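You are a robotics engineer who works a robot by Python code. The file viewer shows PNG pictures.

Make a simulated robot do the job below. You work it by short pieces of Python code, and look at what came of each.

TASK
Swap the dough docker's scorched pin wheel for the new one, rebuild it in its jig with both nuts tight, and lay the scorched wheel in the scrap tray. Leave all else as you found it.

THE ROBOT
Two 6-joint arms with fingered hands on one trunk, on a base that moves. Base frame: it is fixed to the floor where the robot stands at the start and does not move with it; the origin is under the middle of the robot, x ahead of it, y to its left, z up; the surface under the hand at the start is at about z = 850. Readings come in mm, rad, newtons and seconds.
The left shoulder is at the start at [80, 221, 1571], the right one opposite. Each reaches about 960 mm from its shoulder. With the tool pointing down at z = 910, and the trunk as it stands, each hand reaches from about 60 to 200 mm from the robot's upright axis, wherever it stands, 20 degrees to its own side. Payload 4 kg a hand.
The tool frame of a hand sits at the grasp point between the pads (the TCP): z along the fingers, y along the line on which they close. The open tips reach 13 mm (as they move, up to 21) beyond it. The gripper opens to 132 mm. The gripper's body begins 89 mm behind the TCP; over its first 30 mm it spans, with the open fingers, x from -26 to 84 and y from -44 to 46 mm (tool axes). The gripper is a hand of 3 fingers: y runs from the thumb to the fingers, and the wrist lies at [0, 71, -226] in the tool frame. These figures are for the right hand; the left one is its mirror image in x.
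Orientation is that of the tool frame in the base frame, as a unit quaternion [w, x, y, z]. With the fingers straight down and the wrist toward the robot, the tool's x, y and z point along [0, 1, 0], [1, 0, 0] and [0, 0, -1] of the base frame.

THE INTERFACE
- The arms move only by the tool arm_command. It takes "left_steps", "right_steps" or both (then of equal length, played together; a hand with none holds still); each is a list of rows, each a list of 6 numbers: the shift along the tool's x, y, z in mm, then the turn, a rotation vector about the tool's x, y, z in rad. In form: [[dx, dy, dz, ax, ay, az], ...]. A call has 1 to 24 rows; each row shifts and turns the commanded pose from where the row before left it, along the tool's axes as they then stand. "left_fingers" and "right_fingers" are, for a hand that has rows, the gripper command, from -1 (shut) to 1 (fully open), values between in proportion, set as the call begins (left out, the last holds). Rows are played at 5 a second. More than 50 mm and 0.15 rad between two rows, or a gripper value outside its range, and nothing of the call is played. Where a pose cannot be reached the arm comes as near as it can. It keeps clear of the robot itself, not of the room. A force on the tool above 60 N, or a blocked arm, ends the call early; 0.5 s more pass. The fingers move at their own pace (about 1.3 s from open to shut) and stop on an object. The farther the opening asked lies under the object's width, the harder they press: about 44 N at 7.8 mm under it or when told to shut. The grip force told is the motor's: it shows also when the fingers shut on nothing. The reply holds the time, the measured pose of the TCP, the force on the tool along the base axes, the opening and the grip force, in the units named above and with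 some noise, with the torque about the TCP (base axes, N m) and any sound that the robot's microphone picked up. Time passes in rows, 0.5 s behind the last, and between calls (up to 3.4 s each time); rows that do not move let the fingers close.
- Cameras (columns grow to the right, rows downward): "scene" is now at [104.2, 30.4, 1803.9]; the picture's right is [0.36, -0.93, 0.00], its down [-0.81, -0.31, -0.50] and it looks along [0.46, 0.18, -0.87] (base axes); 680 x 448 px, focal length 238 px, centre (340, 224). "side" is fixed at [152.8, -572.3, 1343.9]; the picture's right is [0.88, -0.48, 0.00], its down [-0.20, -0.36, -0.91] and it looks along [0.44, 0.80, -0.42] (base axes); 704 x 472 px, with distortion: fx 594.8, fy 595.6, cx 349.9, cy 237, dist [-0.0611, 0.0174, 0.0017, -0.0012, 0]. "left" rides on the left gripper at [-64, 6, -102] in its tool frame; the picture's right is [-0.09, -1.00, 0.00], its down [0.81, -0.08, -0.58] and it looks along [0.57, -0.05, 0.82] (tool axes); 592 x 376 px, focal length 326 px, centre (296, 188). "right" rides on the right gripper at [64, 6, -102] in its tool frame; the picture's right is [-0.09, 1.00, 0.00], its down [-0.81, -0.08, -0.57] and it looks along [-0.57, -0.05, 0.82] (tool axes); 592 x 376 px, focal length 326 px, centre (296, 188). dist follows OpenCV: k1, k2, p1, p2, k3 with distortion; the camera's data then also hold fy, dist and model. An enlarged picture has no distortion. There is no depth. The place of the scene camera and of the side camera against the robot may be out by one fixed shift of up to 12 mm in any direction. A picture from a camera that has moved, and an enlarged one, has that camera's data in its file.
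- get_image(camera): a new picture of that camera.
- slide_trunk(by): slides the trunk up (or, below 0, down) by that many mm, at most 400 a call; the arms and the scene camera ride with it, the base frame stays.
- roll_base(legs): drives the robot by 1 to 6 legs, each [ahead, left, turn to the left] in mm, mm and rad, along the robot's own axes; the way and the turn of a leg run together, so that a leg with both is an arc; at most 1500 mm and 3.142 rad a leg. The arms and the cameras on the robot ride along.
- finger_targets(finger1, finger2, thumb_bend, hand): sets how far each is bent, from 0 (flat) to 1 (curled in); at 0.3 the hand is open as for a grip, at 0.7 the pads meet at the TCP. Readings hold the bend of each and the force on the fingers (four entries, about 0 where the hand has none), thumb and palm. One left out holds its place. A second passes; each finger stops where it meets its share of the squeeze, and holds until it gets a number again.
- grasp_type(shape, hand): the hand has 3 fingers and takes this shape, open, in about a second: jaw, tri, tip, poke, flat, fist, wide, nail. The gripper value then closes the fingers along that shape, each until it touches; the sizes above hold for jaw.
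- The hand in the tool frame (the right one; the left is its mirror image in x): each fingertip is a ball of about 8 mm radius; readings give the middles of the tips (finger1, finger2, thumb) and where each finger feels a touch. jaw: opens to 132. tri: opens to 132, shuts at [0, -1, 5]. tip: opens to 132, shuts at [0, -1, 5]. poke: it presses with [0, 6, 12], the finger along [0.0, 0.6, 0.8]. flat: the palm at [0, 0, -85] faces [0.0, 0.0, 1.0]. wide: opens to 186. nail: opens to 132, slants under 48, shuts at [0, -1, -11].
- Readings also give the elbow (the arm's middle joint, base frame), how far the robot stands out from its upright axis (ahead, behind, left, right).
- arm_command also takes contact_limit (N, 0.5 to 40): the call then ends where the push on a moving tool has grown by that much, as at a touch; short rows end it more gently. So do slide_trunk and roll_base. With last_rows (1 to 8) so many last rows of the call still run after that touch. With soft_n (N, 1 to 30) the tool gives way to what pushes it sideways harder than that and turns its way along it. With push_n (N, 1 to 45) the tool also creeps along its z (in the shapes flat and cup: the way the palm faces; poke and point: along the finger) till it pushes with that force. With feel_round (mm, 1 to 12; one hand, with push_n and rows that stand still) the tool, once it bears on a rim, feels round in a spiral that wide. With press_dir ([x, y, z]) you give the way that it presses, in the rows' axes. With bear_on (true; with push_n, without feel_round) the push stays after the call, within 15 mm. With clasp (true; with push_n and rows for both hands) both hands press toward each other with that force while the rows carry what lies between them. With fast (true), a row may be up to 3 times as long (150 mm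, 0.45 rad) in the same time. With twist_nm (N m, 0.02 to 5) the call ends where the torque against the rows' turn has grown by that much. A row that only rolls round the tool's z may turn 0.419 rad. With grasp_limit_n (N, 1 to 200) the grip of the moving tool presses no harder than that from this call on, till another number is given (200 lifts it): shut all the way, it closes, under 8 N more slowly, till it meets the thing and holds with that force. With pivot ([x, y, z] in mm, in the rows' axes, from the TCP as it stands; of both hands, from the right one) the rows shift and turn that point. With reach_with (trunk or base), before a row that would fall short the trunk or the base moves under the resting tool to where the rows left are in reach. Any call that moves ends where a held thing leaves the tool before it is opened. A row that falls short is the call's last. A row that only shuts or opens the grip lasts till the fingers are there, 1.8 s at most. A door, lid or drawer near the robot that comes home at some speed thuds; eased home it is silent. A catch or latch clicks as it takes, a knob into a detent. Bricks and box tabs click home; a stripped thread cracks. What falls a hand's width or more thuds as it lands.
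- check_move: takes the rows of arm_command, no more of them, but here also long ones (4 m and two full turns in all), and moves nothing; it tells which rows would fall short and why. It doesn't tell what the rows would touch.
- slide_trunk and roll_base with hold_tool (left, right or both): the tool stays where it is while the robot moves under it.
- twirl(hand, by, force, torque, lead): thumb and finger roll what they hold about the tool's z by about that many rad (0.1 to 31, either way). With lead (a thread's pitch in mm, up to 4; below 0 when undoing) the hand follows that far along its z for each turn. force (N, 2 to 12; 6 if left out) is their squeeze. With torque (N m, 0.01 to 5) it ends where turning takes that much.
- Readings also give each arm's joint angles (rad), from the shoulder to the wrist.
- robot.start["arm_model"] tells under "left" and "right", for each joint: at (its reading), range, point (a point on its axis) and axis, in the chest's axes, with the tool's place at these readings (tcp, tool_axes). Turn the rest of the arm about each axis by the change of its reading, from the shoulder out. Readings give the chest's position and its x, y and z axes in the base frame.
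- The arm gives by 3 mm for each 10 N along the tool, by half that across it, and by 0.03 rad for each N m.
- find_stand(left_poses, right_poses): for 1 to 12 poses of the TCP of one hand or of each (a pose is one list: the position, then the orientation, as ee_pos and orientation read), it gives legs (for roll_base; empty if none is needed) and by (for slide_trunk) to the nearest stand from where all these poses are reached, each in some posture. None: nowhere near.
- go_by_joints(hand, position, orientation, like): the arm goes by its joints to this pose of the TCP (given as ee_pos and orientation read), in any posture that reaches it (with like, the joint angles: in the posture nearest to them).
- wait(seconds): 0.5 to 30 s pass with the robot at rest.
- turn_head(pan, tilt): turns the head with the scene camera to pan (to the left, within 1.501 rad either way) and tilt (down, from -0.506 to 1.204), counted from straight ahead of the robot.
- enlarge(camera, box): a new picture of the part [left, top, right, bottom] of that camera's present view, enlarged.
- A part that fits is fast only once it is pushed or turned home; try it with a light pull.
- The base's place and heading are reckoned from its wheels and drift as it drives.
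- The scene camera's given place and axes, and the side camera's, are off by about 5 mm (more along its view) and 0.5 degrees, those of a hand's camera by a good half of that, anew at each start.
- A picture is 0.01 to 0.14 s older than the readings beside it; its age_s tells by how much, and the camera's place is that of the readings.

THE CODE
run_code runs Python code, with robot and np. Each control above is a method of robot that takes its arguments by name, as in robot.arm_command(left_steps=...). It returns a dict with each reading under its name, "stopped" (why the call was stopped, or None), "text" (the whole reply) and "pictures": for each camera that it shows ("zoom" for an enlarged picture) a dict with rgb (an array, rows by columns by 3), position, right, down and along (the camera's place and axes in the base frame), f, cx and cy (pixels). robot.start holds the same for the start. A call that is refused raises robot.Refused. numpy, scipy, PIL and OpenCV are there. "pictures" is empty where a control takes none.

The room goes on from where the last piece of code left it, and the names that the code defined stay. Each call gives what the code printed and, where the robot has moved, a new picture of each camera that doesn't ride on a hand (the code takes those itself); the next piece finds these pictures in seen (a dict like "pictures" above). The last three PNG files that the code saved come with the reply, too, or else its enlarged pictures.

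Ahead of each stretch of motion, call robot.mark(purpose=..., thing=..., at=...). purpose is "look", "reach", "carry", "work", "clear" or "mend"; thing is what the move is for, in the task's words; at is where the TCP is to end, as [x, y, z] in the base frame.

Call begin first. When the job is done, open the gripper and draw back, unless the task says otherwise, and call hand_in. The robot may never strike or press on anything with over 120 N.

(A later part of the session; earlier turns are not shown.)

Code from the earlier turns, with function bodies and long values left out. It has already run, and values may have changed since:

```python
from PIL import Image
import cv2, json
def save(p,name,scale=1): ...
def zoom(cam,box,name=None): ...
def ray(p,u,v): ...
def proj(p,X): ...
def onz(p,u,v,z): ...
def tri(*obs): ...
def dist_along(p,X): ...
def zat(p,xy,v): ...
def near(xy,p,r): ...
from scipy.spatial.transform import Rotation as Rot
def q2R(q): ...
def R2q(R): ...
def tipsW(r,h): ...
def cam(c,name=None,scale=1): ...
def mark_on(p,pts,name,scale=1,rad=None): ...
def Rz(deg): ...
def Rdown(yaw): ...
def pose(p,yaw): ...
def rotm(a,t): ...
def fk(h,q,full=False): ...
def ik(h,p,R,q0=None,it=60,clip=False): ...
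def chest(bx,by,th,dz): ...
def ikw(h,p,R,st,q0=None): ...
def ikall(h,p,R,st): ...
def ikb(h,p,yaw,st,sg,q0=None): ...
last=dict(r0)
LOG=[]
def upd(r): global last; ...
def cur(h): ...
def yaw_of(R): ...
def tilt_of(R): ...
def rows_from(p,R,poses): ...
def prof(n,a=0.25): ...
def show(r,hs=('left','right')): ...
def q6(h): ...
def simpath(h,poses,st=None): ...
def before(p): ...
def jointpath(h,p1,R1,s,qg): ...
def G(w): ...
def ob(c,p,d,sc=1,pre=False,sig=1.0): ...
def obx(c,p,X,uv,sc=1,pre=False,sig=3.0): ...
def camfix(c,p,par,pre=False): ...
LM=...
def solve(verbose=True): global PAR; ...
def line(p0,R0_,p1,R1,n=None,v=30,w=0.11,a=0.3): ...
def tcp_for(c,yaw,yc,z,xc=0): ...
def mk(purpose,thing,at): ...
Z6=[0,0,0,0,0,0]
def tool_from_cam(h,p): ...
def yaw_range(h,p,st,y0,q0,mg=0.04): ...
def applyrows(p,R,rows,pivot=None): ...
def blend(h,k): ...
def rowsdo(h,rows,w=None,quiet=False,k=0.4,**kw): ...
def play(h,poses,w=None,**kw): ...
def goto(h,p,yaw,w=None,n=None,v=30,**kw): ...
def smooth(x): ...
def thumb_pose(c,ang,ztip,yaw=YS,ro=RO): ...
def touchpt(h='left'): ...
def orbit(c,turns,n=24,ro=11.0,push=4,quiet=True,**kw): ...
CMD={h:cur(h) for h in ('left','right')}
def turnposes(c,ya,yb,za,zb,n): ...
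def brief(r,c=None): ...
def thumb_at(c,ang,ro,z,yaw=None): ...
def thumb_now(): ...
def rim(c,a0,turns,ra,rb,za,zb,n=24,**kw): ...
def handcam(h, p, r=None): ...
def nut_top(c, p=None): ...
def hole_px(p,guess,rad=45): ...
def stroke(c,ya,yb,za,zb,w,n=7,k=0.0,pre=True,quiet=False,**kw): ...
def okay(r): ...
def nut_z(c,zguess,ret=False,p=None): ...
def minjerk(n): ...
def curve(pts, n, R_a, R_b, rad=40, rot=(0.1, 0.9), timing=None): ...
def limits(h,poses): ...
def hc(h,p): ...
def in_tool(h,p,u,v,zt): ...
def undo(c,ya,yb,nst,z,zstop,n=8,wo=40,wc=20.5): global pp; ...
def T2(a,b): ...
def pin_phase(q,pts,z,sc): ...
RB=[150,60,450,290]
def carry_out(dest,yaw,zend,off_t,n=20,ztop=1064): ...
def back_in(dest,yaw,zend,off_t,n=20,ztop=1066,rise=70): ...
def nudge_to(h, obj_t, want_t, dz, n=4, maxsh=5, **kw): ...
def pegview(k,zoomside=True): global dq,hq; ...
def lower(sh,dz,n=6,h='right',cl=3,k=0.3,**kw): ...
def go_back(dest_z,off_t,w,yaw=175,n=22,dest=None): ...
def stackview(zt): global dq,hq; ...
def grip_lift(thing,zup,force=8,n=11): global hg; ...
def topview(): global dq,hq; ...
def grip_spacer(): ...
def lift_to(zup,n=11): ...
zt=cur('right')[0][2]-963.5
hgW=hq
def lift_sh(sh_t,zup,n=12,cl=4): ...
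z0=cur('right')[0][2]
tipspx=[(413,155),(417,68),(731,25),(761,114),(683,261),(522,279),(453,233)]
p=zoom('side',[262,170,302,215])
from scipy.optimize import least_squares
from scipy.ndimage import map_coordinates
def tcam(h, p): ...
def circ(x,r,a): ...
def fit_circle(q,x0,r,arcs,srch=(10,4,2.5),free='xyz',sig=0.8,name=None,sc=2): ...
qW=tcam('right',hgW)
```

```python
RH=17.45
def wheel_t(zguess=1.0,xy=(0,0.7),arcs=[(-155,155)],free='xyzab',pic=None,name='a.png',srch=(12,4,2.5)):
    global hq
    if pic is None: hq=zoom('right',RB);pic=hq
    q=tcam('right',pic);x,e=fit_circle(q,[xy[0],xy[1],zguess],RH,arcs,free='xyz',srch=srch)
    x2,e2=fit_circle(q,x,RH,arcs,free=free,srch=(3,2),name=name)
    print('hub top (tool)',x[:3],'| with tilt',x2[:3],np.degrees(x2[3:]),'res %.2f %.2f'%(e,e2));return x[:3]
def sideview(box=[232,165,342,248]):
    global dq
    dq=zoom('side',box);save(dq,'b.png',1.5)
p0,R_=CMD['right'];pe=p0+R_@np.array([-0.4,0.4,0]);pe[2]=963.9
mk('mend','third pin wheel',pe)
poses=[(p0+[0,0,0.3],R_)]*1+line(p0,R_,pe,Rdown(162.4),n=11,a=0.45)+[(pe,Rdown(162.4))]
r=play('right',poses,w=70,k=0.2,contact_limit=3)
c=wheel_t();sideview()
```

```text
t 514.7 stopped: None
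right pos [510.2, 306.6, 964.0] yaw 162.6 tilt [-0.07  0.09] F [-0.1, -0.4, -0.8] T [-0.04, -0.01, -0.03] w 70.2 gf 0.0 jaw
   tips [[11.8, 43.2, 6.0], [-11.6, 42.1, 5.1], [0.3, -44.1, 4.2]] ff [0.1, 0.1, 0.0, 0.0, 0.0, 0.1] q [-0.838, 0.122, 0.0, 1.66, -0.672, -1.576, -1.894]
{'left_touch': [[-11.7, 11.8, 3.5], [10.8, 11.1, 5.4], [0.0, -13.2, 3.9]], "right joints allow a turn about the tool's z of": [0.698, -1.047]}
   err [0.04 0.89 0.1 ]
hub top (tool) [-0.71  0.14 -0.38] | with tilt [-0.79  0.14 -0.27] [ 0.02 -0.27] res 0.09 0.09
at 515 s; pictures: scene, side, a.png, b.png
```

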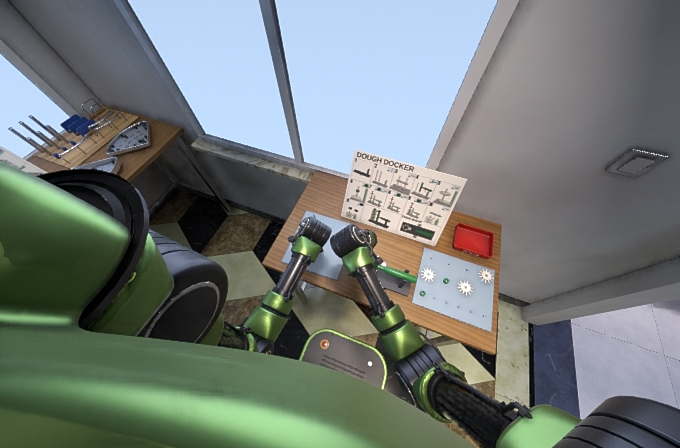

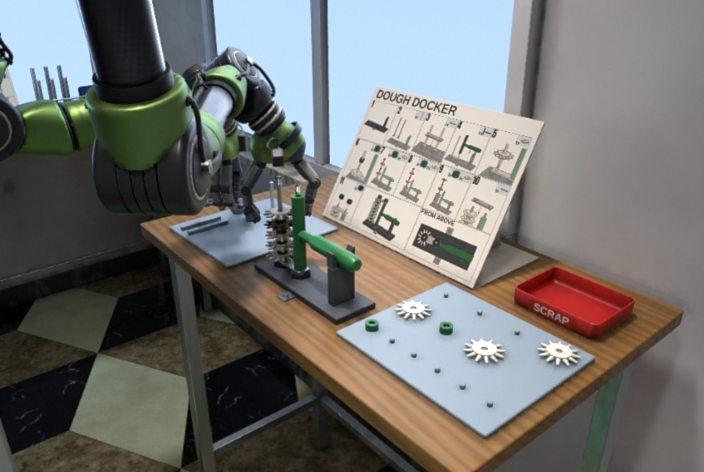

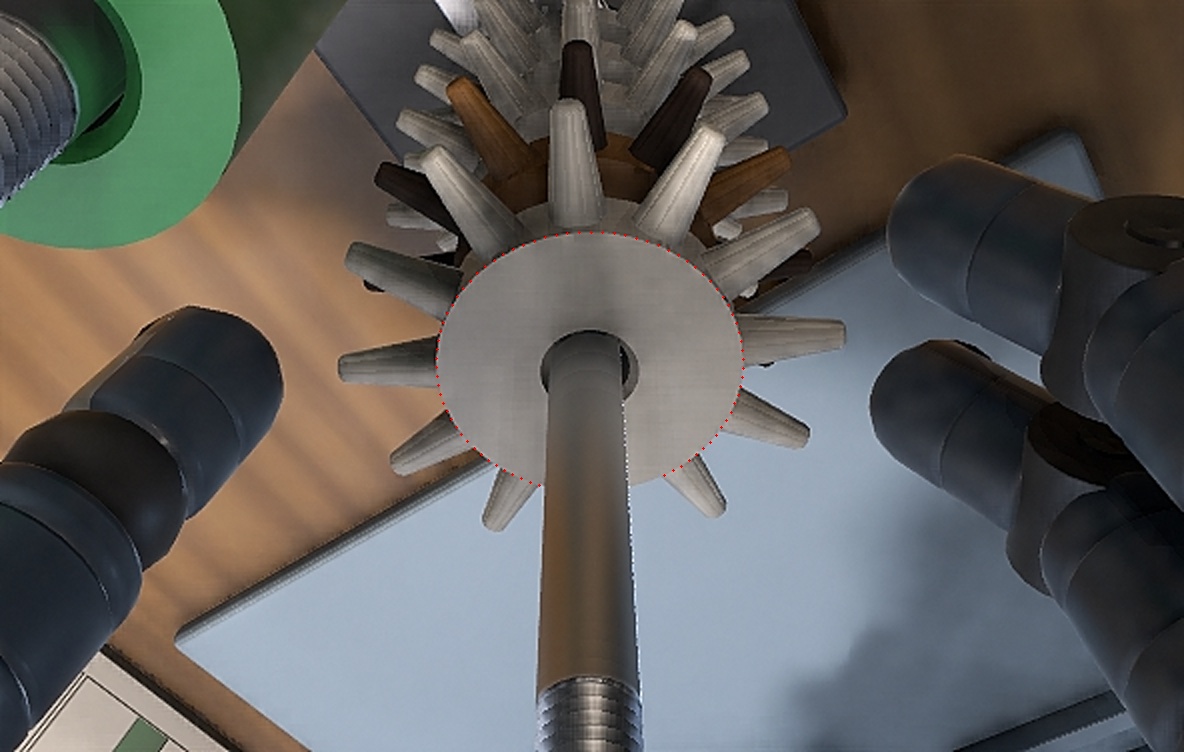

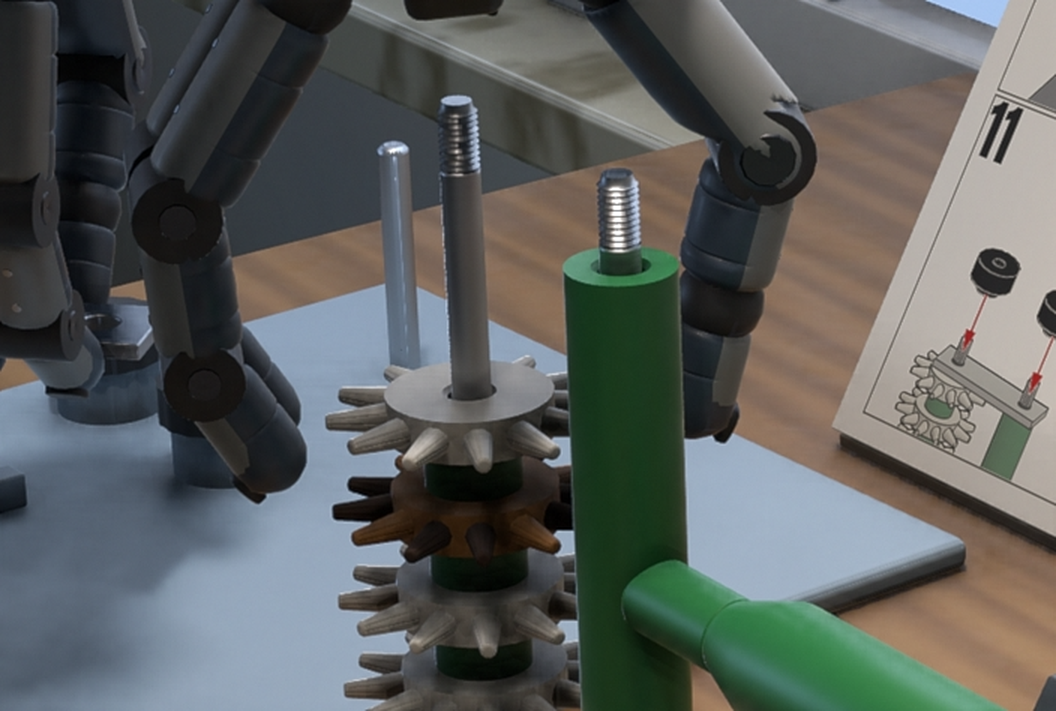

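```python
def close_sh(sh_t,force=7,h='right',dz=0):
    assert np.linalg.norm(sh_t)<4
    return rowsdo(h,[[sh_t[0],sh_t[1],dz,0,0,0],Z6,Z6],w=0,grasp_limit_n=force,k=0.1)
r=close_sh((-0.6,-1.0),7)
c=wheel_t(0)
r=rowsdo('right',[Z6],w=0,grasp_limit_n=15,k=0.1)
c=wheel_t(0);sideview()
```

```text
t 515.8 stopped: None
right pos [510.2, 307.0, 964.3] yaw 162.6 tilt [-0.07  0.09] F [0.1, -0.2, 0.0] T [0.0, 0.03, 0.0] w 51.9 gf 6.7 jaw
   tips [[12.4, 32.8, 5.7], [-12.3, 33.7, 6.2], [0.2, -35.7, 3.3]] ff [0.9, 0.5, 0.0, 0.0, 1.5, 0.0] q [-0.838, 0.124, 0.0, 1.658, -0.672, -1.576, -1.894]
{'left_mean force': [-0.28, 0.01, -0.38], 'left_touch': [[-11.6, 12.0, 3.9], [10.7, 10.8, 5.6], [0.3, -13.0, 3.5]], 'right_mean force': [0.14, 0.07, 0.05], 'right_touch': [[15.1, 26.6, 5.3], [-11.6, 25.8, 4.9], [-0.6, -28.5, 4.1]], "right joints allow a turn about the tool's z of": [0.698, -1.047]}
   err [-1.1   0.84  0.38]
hub top (tool) [-0.22 -0.51 -0.25] | with tilt [-0.29 -0.51 -0.15] [ 0.46 -0.18] res 0.10 0.09
t 516.9 stopped: stopped in row 1 (left hand): the held thing left the tool; the commanded pose is now the measured one
right pos [510.5, 306.7, 963.8] yaw 162.6 tilt [0.02 0.16] F [1.3, 0.0, 0.3] T [-0.02, -0.1, 0.0] w 31.9 gf 15.0 jaw
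   tips [[11.8, 20.8, 4.3], [-11.9, 20.2, 3.9], [-0.4, -20.7, 2.0]] ff [6.4, 5.2, 0.1, 0.1, 13.8, 0.0] q [-0.84, 0.122, 0.0, 1.658, -0.674, -1.574, -1.894]
{'left_mean force': [-0.32, 0.0, -0.14], 'right_mean force': [0.03, -0.12, -0.03], 'right_touch': [[10.3, 21.8, -0.9], [-9.3, 26.9, -3.5], [-1.1, -19.0, 1.9]], "right joints allow a turn about the tool's z of": [0.698, -1.047], 'stopped in row 1 (left hand)': 'the held thing left the tool; the commanded pose is now the measured one'}
   err [-0.69  0.46 -0.16]
hub top (tool) [ 3.91 -0.44 -2.83] | with tilt [ 4.36  0.21 -4.94] [-8.55 -4.6 ] res 0.43 0.12
at 517 s; pictures: scene, side, a.png, b.png
```

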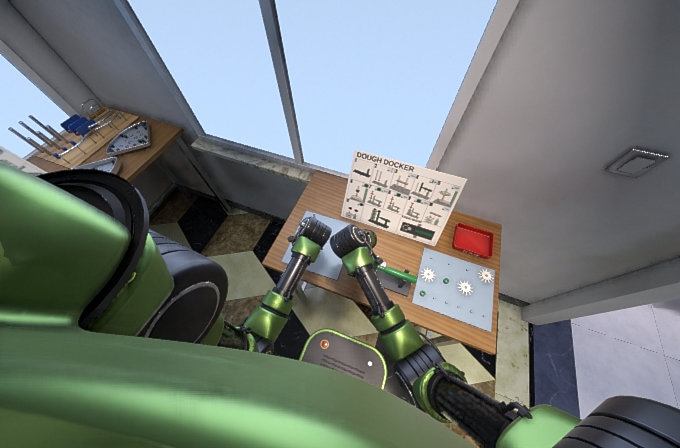

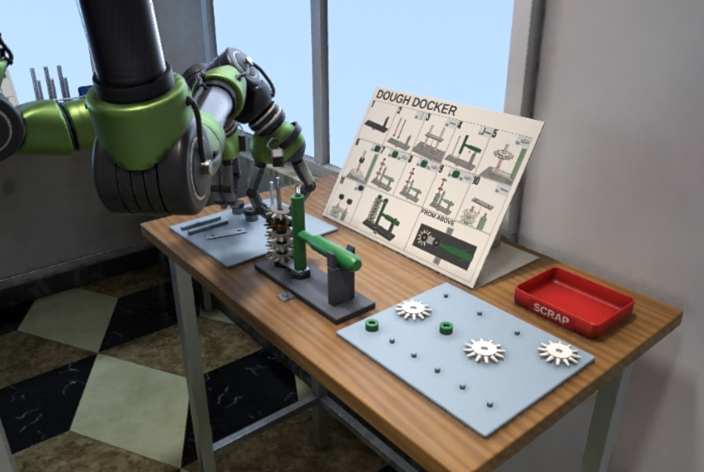

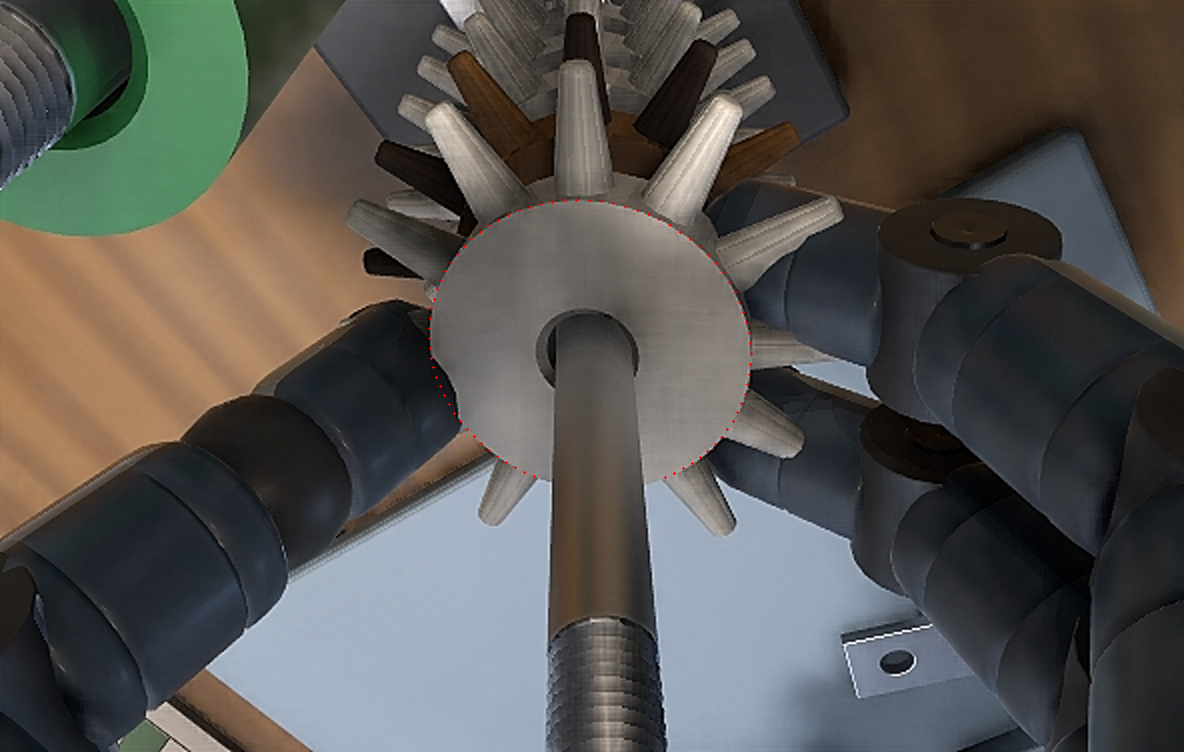

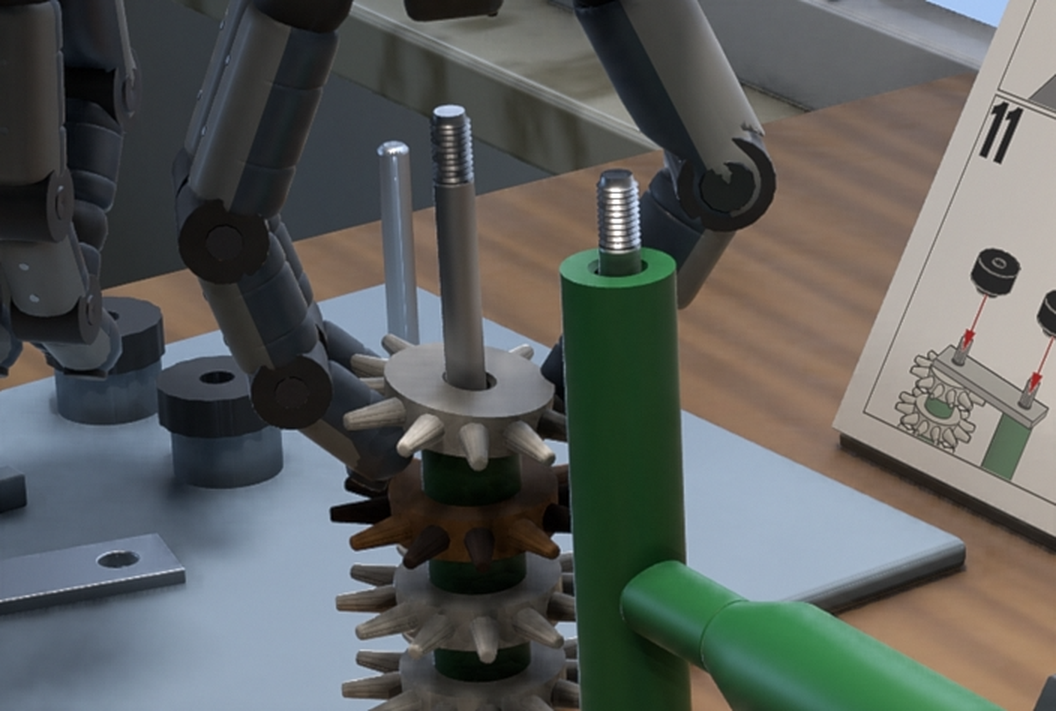

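```python
print(last['text'])
for L in LOG:
    if L['time_s']>415:
        print(L['time_s'],'R',L['right_ee_pos'],'w',L['right_width'],'gf',L['right_finger_force'],'F',L['right_ft_force'],'ff',[L['right_finger forces'][i] for i in (0,1,4)],'ty',[t[1] for t in L['right_fingertips']],'| L w',L['left_width'],L['left_finger_force'],[L['left_finger forces'][i] for i in (0,1,4)])
p=cam('left');save(p,'a.png',2)
p=zoom('side',[165,175,305,275]);save(p,'b.png',1.6)
p=zoom('side',[245,195,315,285]);save(p,'c.png',1.6)
```

```text
time_s: 516.9
left_ee_pos: [477.4, 487.4, 927.0]
left_orientation: [0.0, 0.945, -0.328, 0.0]
left_ft_force: [-0.2, 0.1, 0.1]
left_mean force: [-0.32, 0.0, -0.14]
left_torque: [0.0, 0.01, 0.02]
left_width: 1.9
left_finger_force: 0.1
left_shape: tip
left_bend: [0.69, 0.7, 0.69]
left_finger forces: [0.1, 0.0, 0.1, 0.1, 0.0, 0.0]
left_fingertips: [[-12.1, 10.5, 5.3], [11.5, 7.7, 5.5], [0.2, -9.9, 4.7]]
left_joint angles: [-0.072, -0.229, 0.0, 1.923, -0.515, -1.21, -2.283]
left_elbow: [93.4, 392.0, 1150.4]
right_ee_pos: [510.5, 306.7, 963.8]
right_orientation: [0.001, -0.592, 0.806, 0.001]
right_ft_force: [1.3, 0.0, 0.3]
right_mean force: [0.03, -0.12, -0.03]
right_torque: [-0.02, -0.1, 0.0]
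right_width: 31.9
right_finger_force: 15.0
right_shape: jaw
right_bend: [0.63, 0.63, 0.61]
right_finger forces: [6.4, 5.2, 0.1, 0.1, 13.8, 0.0]
right_fingertips: [[11.8, 20.8, 4.3], [-11.9, 20.2, 3.9], [-0.4, -20.7, 2.0]]
right_touch: [[10.3, 21.8, -0.9], [-9.3, 26.9, -3.5], [-1.1, -19.0, 1.9]]
right_joint angles: [-0.84, 0.122, 0.0, 1.658, -0.674, -1.574, -1.894]
right_elbow: [260.5, 33.5, 1157.4]
right joints allow a turn about the tool's z of: [0.698, -1.047]
trunk travel left (down, up): [-776.0, 64.0]
robot x, y, heading: [100.3, 168.5, 0.177]
stands out: [493.0, 290.0, 316.0, 321.0]
chest position: [100.3, 167.9, 1521.9]
chest axes: [[0.9841, 0.1778, -0.0016], [-0.1778, 0.9841, -0.0006], [0.0015, 0.0009, 1.0]]
head pan, tilt: [0.367, 1.047]
stopped in row 1 (left hand): the held thing left the tool; the commanded pose is now the measured one
417.1 R [506.8, 306.3, 1012.6] w 67.2 gf 0.0 F [-0.1, 0.6, 0.4] ff [0.1, 0.0, 0.0] ty [42.0, 42.4, -42.5] | L w 21.3 13.6 [6.8, 6.4, 13.2]
418.1 R [506.8, 307.4, 1004.0] w 61.3 gf 0.0 F [-0.6, -0.5, 0.3] ff [0.0, 0.1, 0.0] ty [38.6, 38.4, -40.3] | L w 21.3 14.1 [6.7, 6.4, 13.2]
419.7 R [506.8, 307.4, 1004.0] w 45.9 gf 8.1 F [0.6, -0.1, 0.2] ff [3.5, 3.0, 7.0] ty [32.7, 24.6, -31.5] | L w 21.3 13.8 [6.7, 6.4, 13.3]
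422.3 R [506.2, 307.4, 1048.6] w 44.3 gf 7.9 F [-0.4, 0.4, -0.5] ff [4.7, 1.4, 7.9] ty [32.7, 23.5, -31.5] | L w 21.3 13.9 [6.7, 6.3, 13.2]
426.8 R [644.7, -77.0, 893.0] w 42.2 gf 8.0 F [-0.1, -0.2, 0.0] ff [4.6, 2.3, 10.2] ty [33.1, 23.5, -30.3] | L w 19.9 14.0 [6.3, 6.2, 12.5]
429.6 R [639.9, -43.9, 871.8] w 42.2 gf 8.3 F [-0.6, 0.6, 1.1] ff [5.5, 2.4, 10.3] ty [33.7, 23.5, -30.3] | L w 21.6 13.4 [6.6, 6.5, 13.2]
432.7 R [645.4, -76.6, 872.1] w 41.9 gf 8.5 F [-0.5, -0.3, 1.0] ff [4.8, 2.5, 10.5] ty [34.7, 23.5, -30.3] | L w 21.6 13.9 [6.6, 6.5, 13.3]
435.2 R [644.6, -75.4, 892.8] w 66.8 gf 0.0 F [0.4, 0.7, -0.7] ff [0.1, 0.0, 0.0] ty [40.5, 41.7, -42.7] | L w 21.7 13.8 [5.7, 6.9, 12.7]
440.2 R [511.9, 306.9, 1009.5] w 29.3 gf 0.0 F [0.4, 0.4, 0.0] ff [0.0, 0.0, 0.0] ty [21.7, 21.7, -23.5] | L w 21.7 14.4 [5.7, 7.0, 12.6]
441.4 R [511.3, 305.4, 1000.0] w 29.3 gf 0.0 F [0.3, 0.0, -0.1] ff [0.1, 0.1, 0.0] ty [21.7, 21.7, -23.5] | L w 21.7 13.7 [5.6, 6.9, 12.6]
442.9 R [511.2, 305.2, 999.8] w 10.6 gf 6.9 F [0.3, -1.1, 0.4] ff [3.8, 2.9, 6.2] ty [14.4, 13.9, -12.1] | L w 21.7 13.6 [5.7, 7.0, 12.7]
446.0 R [513.0, 306.1, 1053.0] w 10.5 gf 7.1 F [-1.1, -0.1, -0.8] ff [4.5, 3.0, 6.8] ty [14.2, 13.9, -12.3] | L w 22.3 14.2 [6.4, 6.8, 13.3]
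450.3 R [636.5, -8.7, 889.5] w 9.9 gf 6.4 F [-0.5, 0.1, -1.0] ff [3.5, 3.2, 5.7] ty [14.2, 13.5, -12.3] | L w 21.8 13.9 [5.7, 7.0, 12.7]
452.4 R [636.6, -8.4, 874.4] w 9.9 gf 7.2 F [-0.3, 0.3, 1.5] ff [3.8, 3.5, 6.6] ty [14.2, 13.5, -12.3] | L w 21.8 14.0 [5.6, 7.0, 12.6]
458.4 R [507.8, 308.2, 984.3] w 67.2 gf 0.0 F [0.6, -0.1, 0.2] ff [0.0, 0.0, 0.0] ty [40.0, 42.1, -42.6] | L w 21.8 13.7 [5.6, 7.1, 12.7]
460.0 R [507.7, 308.1, 984.3] w 44.7 gf 7.8 F [0.3, -0.3, -1.0] ff [4.1, 2.2, 8.2] ty [32.7, 27.8, -29.2] | L w 21.8 14.1 [5.7, 7.0, 12.7]
463.4 R [507.3, 307.6, 1045.6] w 44.3 gf 7.9 F [-0.6, 0.6, -0.8] ff [4.7, 2.3, 9.4] ty [32.7, 27.6, -29.2] | L w 21.8 13.8 [5.6, 7.0, 12.6]
467.7 R [631.6, -6.5, 887.5] w 44.3 gf 7.7 F [-0.4, 0.1, -0.4] ff [4.4, 2.2, 10.3] ty [32.1, 27.6, -29.2] | L w 21.4 13.9 [5.3, 6.9, 12.3]
469.4 R [630.7, -5.3, 878.4] w 44.3 gf 8.0 F [-0.4, 0.3, 1.5] ff [4.9, 2.5, 10.7] ty [32.1, 27.6, -29.0] | L w 21.4 13.8 [5.4, 7.0, 12.4]
470.9 R [630.6, -5.4, 878.3] w 53.2 gf 0.0 F [1.1, 0.2, -0.2] ff [0.0, 0.0, 4.0] ty [32.9, 34.0, -35.3] | L w 21.4 14.2 [5.3, 7.0, 12.4]
472.4 R [630.6, -5.4, 878.3] w 50.5 gf 0.1 F [-0.1, -0.6, -0.1] ff [0.1, 0.1, 4.1] ty [32.9, 34.0, -34.3] | L w 21.4 13.9 [5.4, 6.9, 12.4]
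474.5 R [630.8, -6.8, 876.4] w 37.0 gf 0.0 F [0.6, 0.3, -0.1] ff [0.2, 0.3, 5.3] ty [36.3, 30.8, -21.9] | L w 21.4 13.8 [5.4, 7.0, 12.4]
477.0 R [620.5, 63.1, 883.6] w 29.7 gf 3.8 F [0.2, -0.2, 0.7] ff [0.9, 1.5, 6.2] ty [31.9, 26.8, -13.6] | L w 21.4 14.2 [5.4, 7.0, 12.3]
478.3 R [620.5, 63.2, 883.6] w 56.5 gf 0.0 F [-0.3, -0.6, 0.6] ff [0.1, 0.0, 0.1] ty [35.9, 36.4, -38.0] | L w 21.5 14.2 [5.5, 6.5, 11.8]
483.5 R [508.3, 306.8, 984.6] w 31.2 gf 0.0 F [1.3, 0.6, -0.1] ff [0.0, 0.1, 0.0] ty [23.9, 23.2, -24.3] | L w 21.5 14.2 [5.6, 6.6, 11.9]
484.6 R [511.1, 305.5, 979.0] w 31.2 gf 0.1 F [0.3, -0.9, -1.1] ff [0.0, 0.0, 0.0] ty [23.9, 23.2, -24.3] | L w 21.5 13.8 [5.5, 6.5, 11.9]
486.1 R [511.2, 305.7, 979.1] w 10.4 gf 5.2 F [-0.1, -0.6, 0.4] ff [3.2, 2.3, 5.0] ty [13.6, 14.2, -11.8] | L w 21.5 13.6 [5.4, 6.5, 11.9]
489.7 R [511.8, 305.0, 1049.8] w 10.4 gf 5.3 F [-0.6, 0.1, 0.7] ff [3.0, 2.3, 4.9] ty [13.6, 13.6, -13.5] | L w 21.5 14.2 [5.6, 6.5, 11.9]
493.9 R [544.3, 50.2, 890.4] w 10.4 gf 4.9 F [-0.3, -0.4, 0.3] ff [2.8, 2.3, 4.8] ty [13.6, 13.6, -13.5] | L w 21.5 13.6 [5.5, 6.5, 11.9]
495.8 R [544.2, 51.3, 876.2] w 10.4 gf 6.3 F [0.6, -0.9, -1.5] ff [3.8, 2.9, 5.7] ty [13.0, 13.6, -13.5] | L w 21.5 14.0 [5.5, 6.5, 11.9]
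496.7 R [542.9, 52.2, 875.0] w 9.7 gf 5.1 F [-0.1, 0.0, 0.2] ff [2.6, 2.5, 4.1] ty [13.0, 13.6, -13.5] | L w 21.5 14.6 [5.6, 6.5, 11.9]
502.9 R [509.6, 305.6, 984.3] w 69.2 gf 0.2 F [-0.7, 1.0, 0.0] ff [0.0, 0.0, 0.1] ty [43.3, 42.7, -43.8] | L w 21.5 14.2 [5.4, 6.5, 11.9]
504.4 R [511.3, 305.8, 965.2] w 69.2 gf 0.1 F [-0.5, -0.7, 0.9] ff [0.0, 0.1, 0.0] ty [43.3, 42.7, -43.8] | L w 21.5 13.7 [5.5, 6.5, 11.8]
505.8 R [510.6, 305.2, 965.4] w 51.0 gf 7.1 F [0.0, 0.4, -0.7] ff [2.9, 3.3, 6.1] ty [33.5, 33.8, -34.0] | L w 21.5 14.4 [5.5, 6.5, 12.0]
509.4 R [510.4, 305.2, 1030.5] w 27.4 gf 0.1 F [-0.5, 0.1, 0.1] ff [0.0, 0.0, 0.0] ty [23.0, 23.6, -22.8] | L w 21.5 14.4 [5.6, 6.5, 11.9]
514.7 R [510.2, 306.6, 964.0] w 70.2 gf 0.0 F [-0.1, -0.4, -0.8] ff [0.1, 0.1, 0.0] ty [43.2, 42.1, -44.1] | L w 21.5 13.8 [5.5, 6.5, 12.0]
515.8 R [510.2, 307.0, 964.3] w 51.9 gf 6.7 F [0.1, -0.2, 0.0] ff [0.9, 0.5, 1.5] ty [32.8, 33.7, -35.7] | L w 21.5 14.2 [5.5, 6.5, 12.0]
516.9 R [510.5, 306.7, 963.8] w 31.9 gf 15.0 F [1.3, 0.0, 0.3] ff [6.4, 5.2, 13.8] ty [20.8, 20.2, -20.7] | L w 1.9 0.1 [0.1, 0.0, 0.0]
at 517 s; pictures: a.png, b.png, c.png
```

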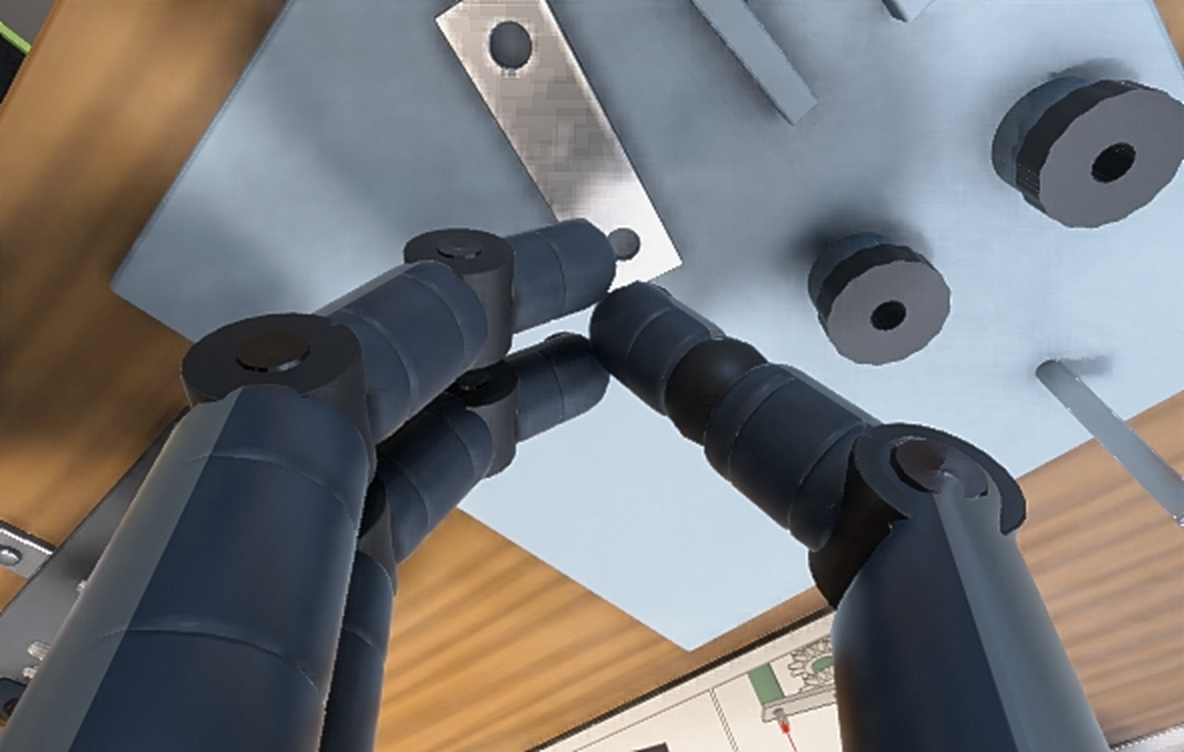

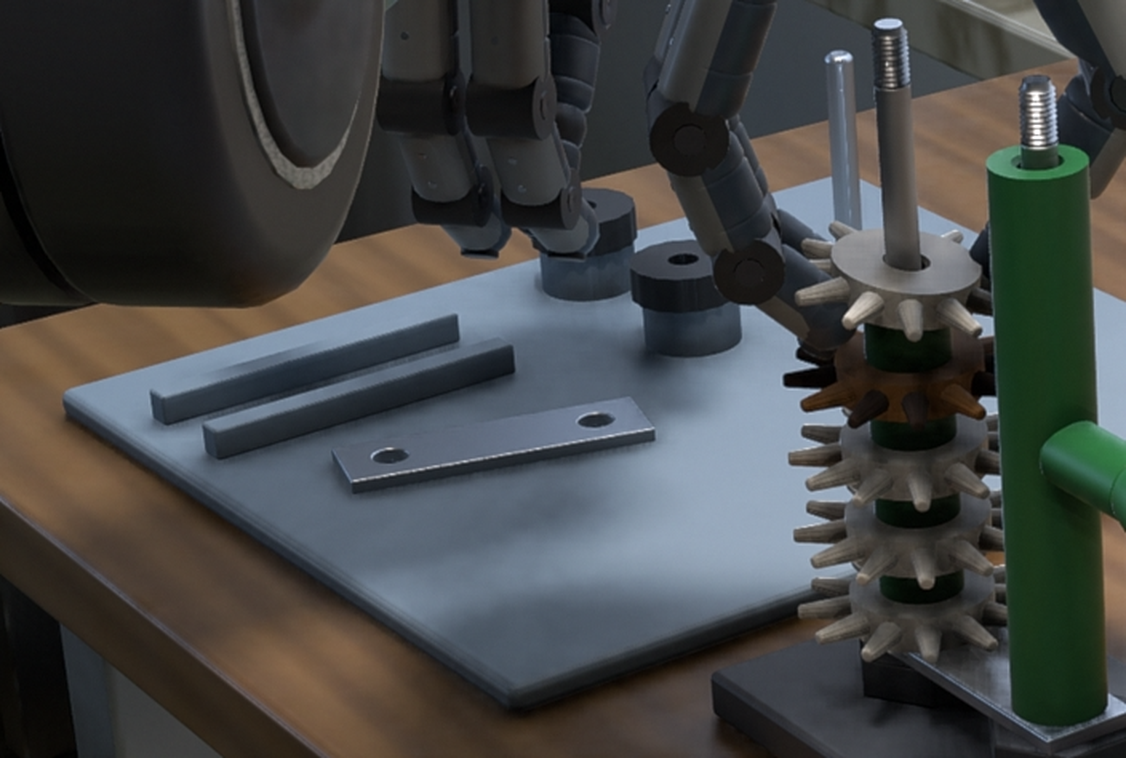

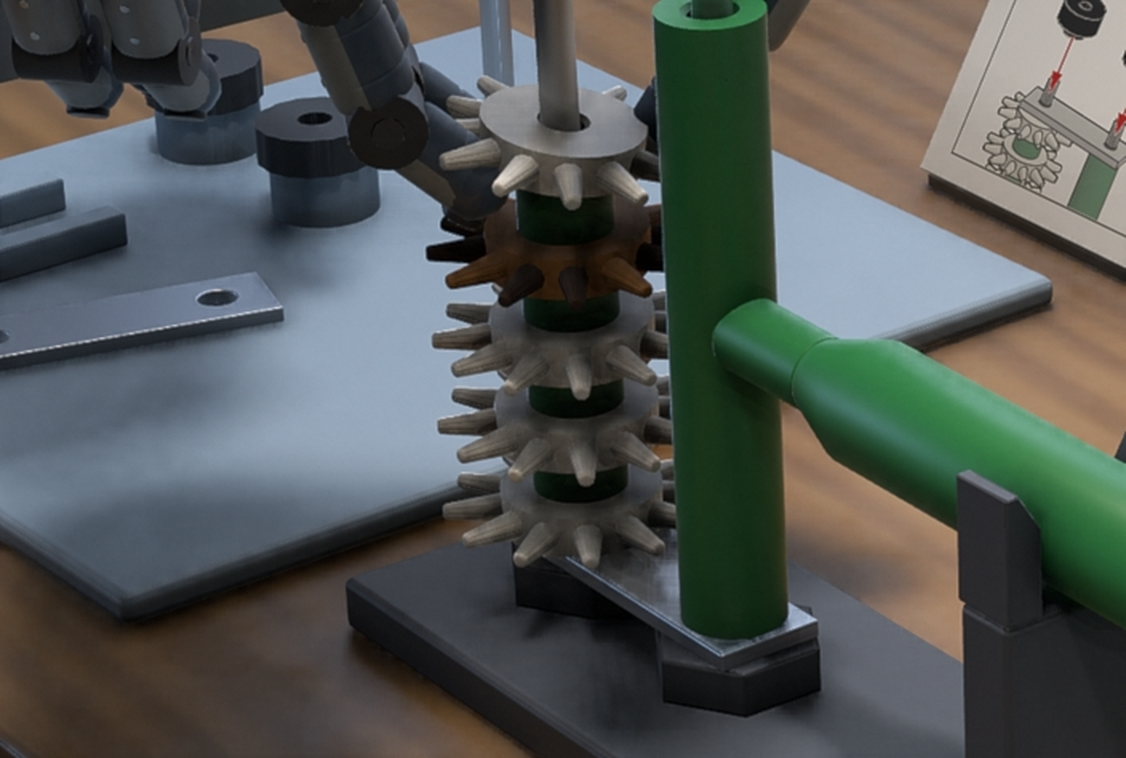

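```python
for L in LOG:
    F=np.array(L['left_ft_force'])
    if np.linalg.norm(F[:2])>1.8 or L['stopped']:
        print(L['time_s'],L['left_ee_pos'],'yaw %.0f'%yaw_of(q2R(L['left_orientation'])),'F',L['left_ft_force'],L.get('left_mean force'),'w',L['left_width'],[L['left_finger forces'][i] for i in (0,1,4)],[t[1] for t in L['left_fingertips']],(L['stopped'] or '')[:70])
ql=hc('left',cam('left'))
print('tall pin base',onz(ql,1047/2,372/2,858))
print('plate holes',onz(ql,511/2,45/2,861),onz(ql,624/2,243/2,861))
p=zoom('side',[268,250,312,285]);save(p,'a.png',1.6)
p=zoom('right',[170,100,420,260]);save(p,'b.png',2)
p=zoom('side',[258,200,300,236]);save(p,'c.png',1.6)
```

```text
17.3 [511.0, 305.8, 1026.8] yaw 207 F [-1.7, -1.7, -0.8] None w 24.0 [22.7, 20.6, 39.4] [17.9, 18.3, -16.8] 
74.9 [504.4, 306.6, 1028.4] yaw 235 F [-1.3, 5.8, -1.0] [-0.27, 2.69, -1.9] w 20.6 [0.0, 26.6, 32.6] [-7.5, 21.1, -16.2] 
82.8 [511.6, 305.6, 1025.1] yaw 188 F [-2.2, -0.5, 0.4] None w 24.9 [17.0, 16.8, 30.7] [15.4, 17.8, -18.8] 
85.0 [510.7, 305.9, 1025.6] yaw 203 F [-2.4, 1.8, -0.1] None w 24.5 [16.6, 25.7, 37.2] [11.1, 18.9, -18.5] 
266.1 [524.3, 592.1, 880.3] yaw 245 F [-0.4, 0.9, 1.3] None w 24.6 [10.1, 9.7, 18.5] [18.2, 18.2, -19.2] stopped in row 8 (left hand): the force on the tool changed by as much
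321.2 [518.0, 251.6, 1027.9] yaw 256 F [0.7, -2.3, 1.3] None w 24.9 [10.6, 8.3, 16.1] [19.5, 18.5, -17.9] 
397.9 [537.2, 537.6, 881.9] yaw 245 F [-0.9, 0.0, 0.6] None w 23.0 [4.3, 4.2, 7.4] [17.5, 17.1, -20.0] stopped in row 6 (left hand): the force on the tool changed by as much
429.6 [477.6, 485.2, 926.0] yaw 232 F [0.0, 0.2, -0.7] None w 21.6 [6.6, 6.5, 13.2] [16.8, 16.7, -18.6] stopped in row 7 (right hand): the force on the tool changed by as muc
432.7 [477.7, 486.3, 927.1] yaw 232 F [0.0, 0.5, -0.5] None w 21.6 [6.6, 6.5, 13.3] [16.8, 16.7, -18.6] stopped in row 11 (right hand): the force on the tool changed by as mu
452.4 [478.1, 486.6, 926.5] yaw 232 F [-0.8, 0.2, -0.9] None w 21.8 [5.6, 7.0, 12.6] [17.7, 16.7, -19.0] stopped in row 6 (right hand): the force on the tool changed by as muc
469.4 [477.5, 485.9, 927.9] yaw 232 F [0.6, -0.5, -1.0] None w 21.4 [5.4, 7.0, 12.4] [17.7, 16.7, -19.0] stopped in row 5 (right hand): the force on the tool changed by as muc
495.8 [477.6, 486.8, 927.1] yaw 232 F [0.1, -0.1, -1.1] None w 21.5 [5.5, 6.5, 11.9] [17.0, 16.7, -19.3] stopped in row 6 (right hand): the force on the tool changed by as muc
509.4 [477.3, 487.5, 926.8] yaw 232 F [0.3, 0.2, -0.5] None w 21.5 [5.6, 6.5, 11.9] [17.0, 16.7, -19.3] stopped in row 11 (right hand): the held thing left the tool; the comm
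516.9 [477.4, 487.4, 927.0] yaw 232 F [-0.2, 0.1, 0.1] [-0.32, 0.0, -0.14] w 1.9 [0.1, 0.0, 0.0] [10.5, 7.7, -9.9] stopped in row 1 (left hand): the held thing left the tool; the comman
tall pin base [602.38 576.9  858.  ]
plate holes [434.14 491.33 861.  ] [490.17 487.62 861.  ]
at 517 s; pictures: a.png, b.png, c.png
```

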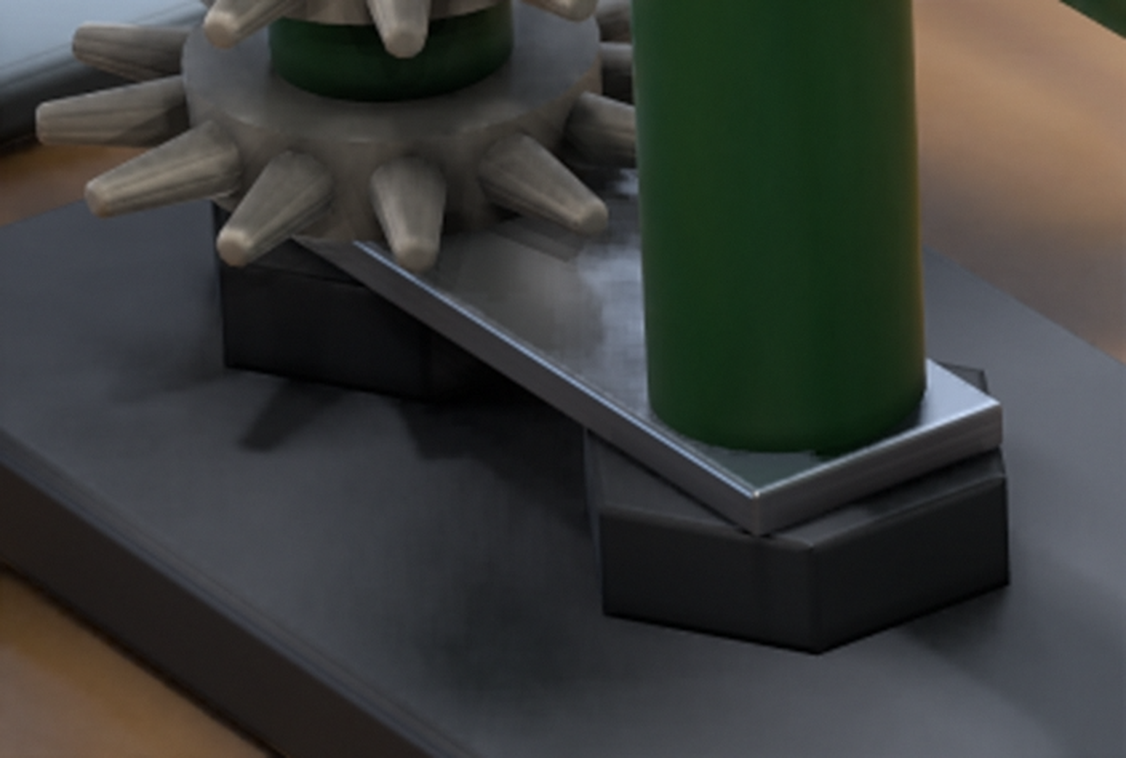

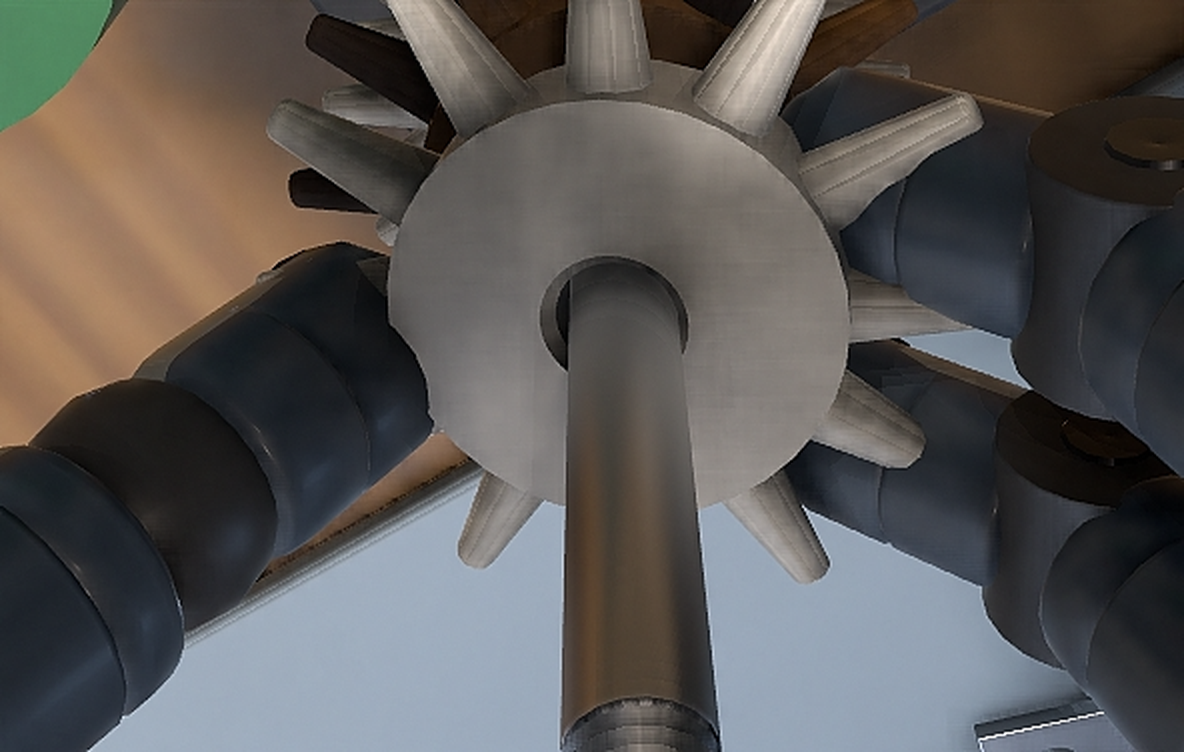

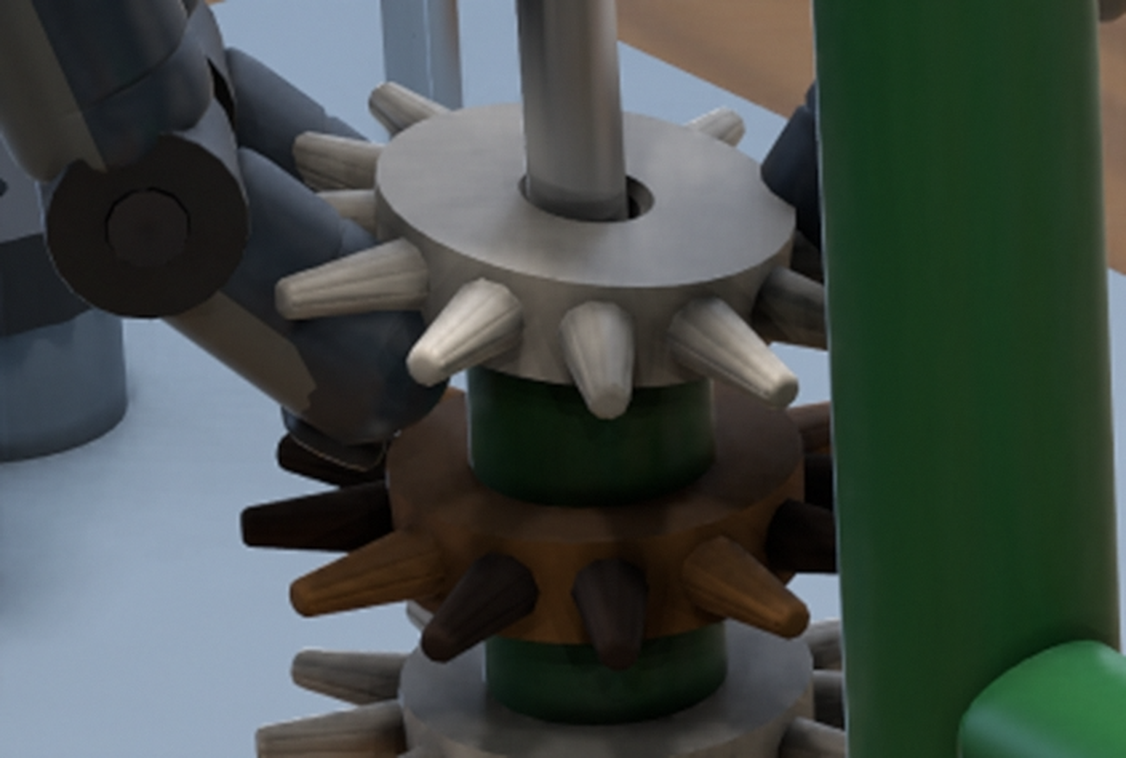

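```python
mk('mend','third pin wheel',CMD['right'][0]+CMD['right'][1]@np.array([-4,1,0]))
r=rowsdo('right',[[-1,0.3,0,0,0,0],[-2,0.4,0,0,0,0],[-1,0.3,0,0,0,0],Z6,Z6],w=33,grasp_limit_n=8,k=0.1)
c=wheel_t(-2,(3,-1),arcs=[(-150,-125),(-60,150)],srch=(16,8,4));sideview()
```

```text
t 518.6 stopped: None
right pos [510.2, 308.9, 962.6] yaw 162.4 tilt [ 0.07 -0.09] F [0.1, -0.9, 0.9] T [-0.07, -0.06, 0.01] w 32.7 gf 0.0 jaw
   tips [[11.6, 21.8, 4.2], [-12.1, 22.2, 3.8], [-0.5, -22.1, 1.6]] ff [2.3, 3.2, 0.1, 0.1, 8.0, 0.1] q [-0.843, 0.133, 0.0, 1.644, -0.675, -1.574, -1.888]
{'left_mean force': [-0.51, -0.36, -0.06], 'right_mean force': [1.16, -0.86, 0.15], 'right_touch': [[8.3, 28.2, -4.2], [-9.1, 27.0, -3.8], [0.2, -19.8, 2.3]], "right joints allow a turn about the tool's z of": [0.524, -1.047]}
   err [-0.54 -1.92 -1.21]
hub top (tool) [  7.82  -0.68 -12.78] | with tilt [ 4.82  0.07 -6.63] [-6.92 -2.62] res 0.40 0.17
at 519 s; pictures: scene, side, a.png, b.png
```

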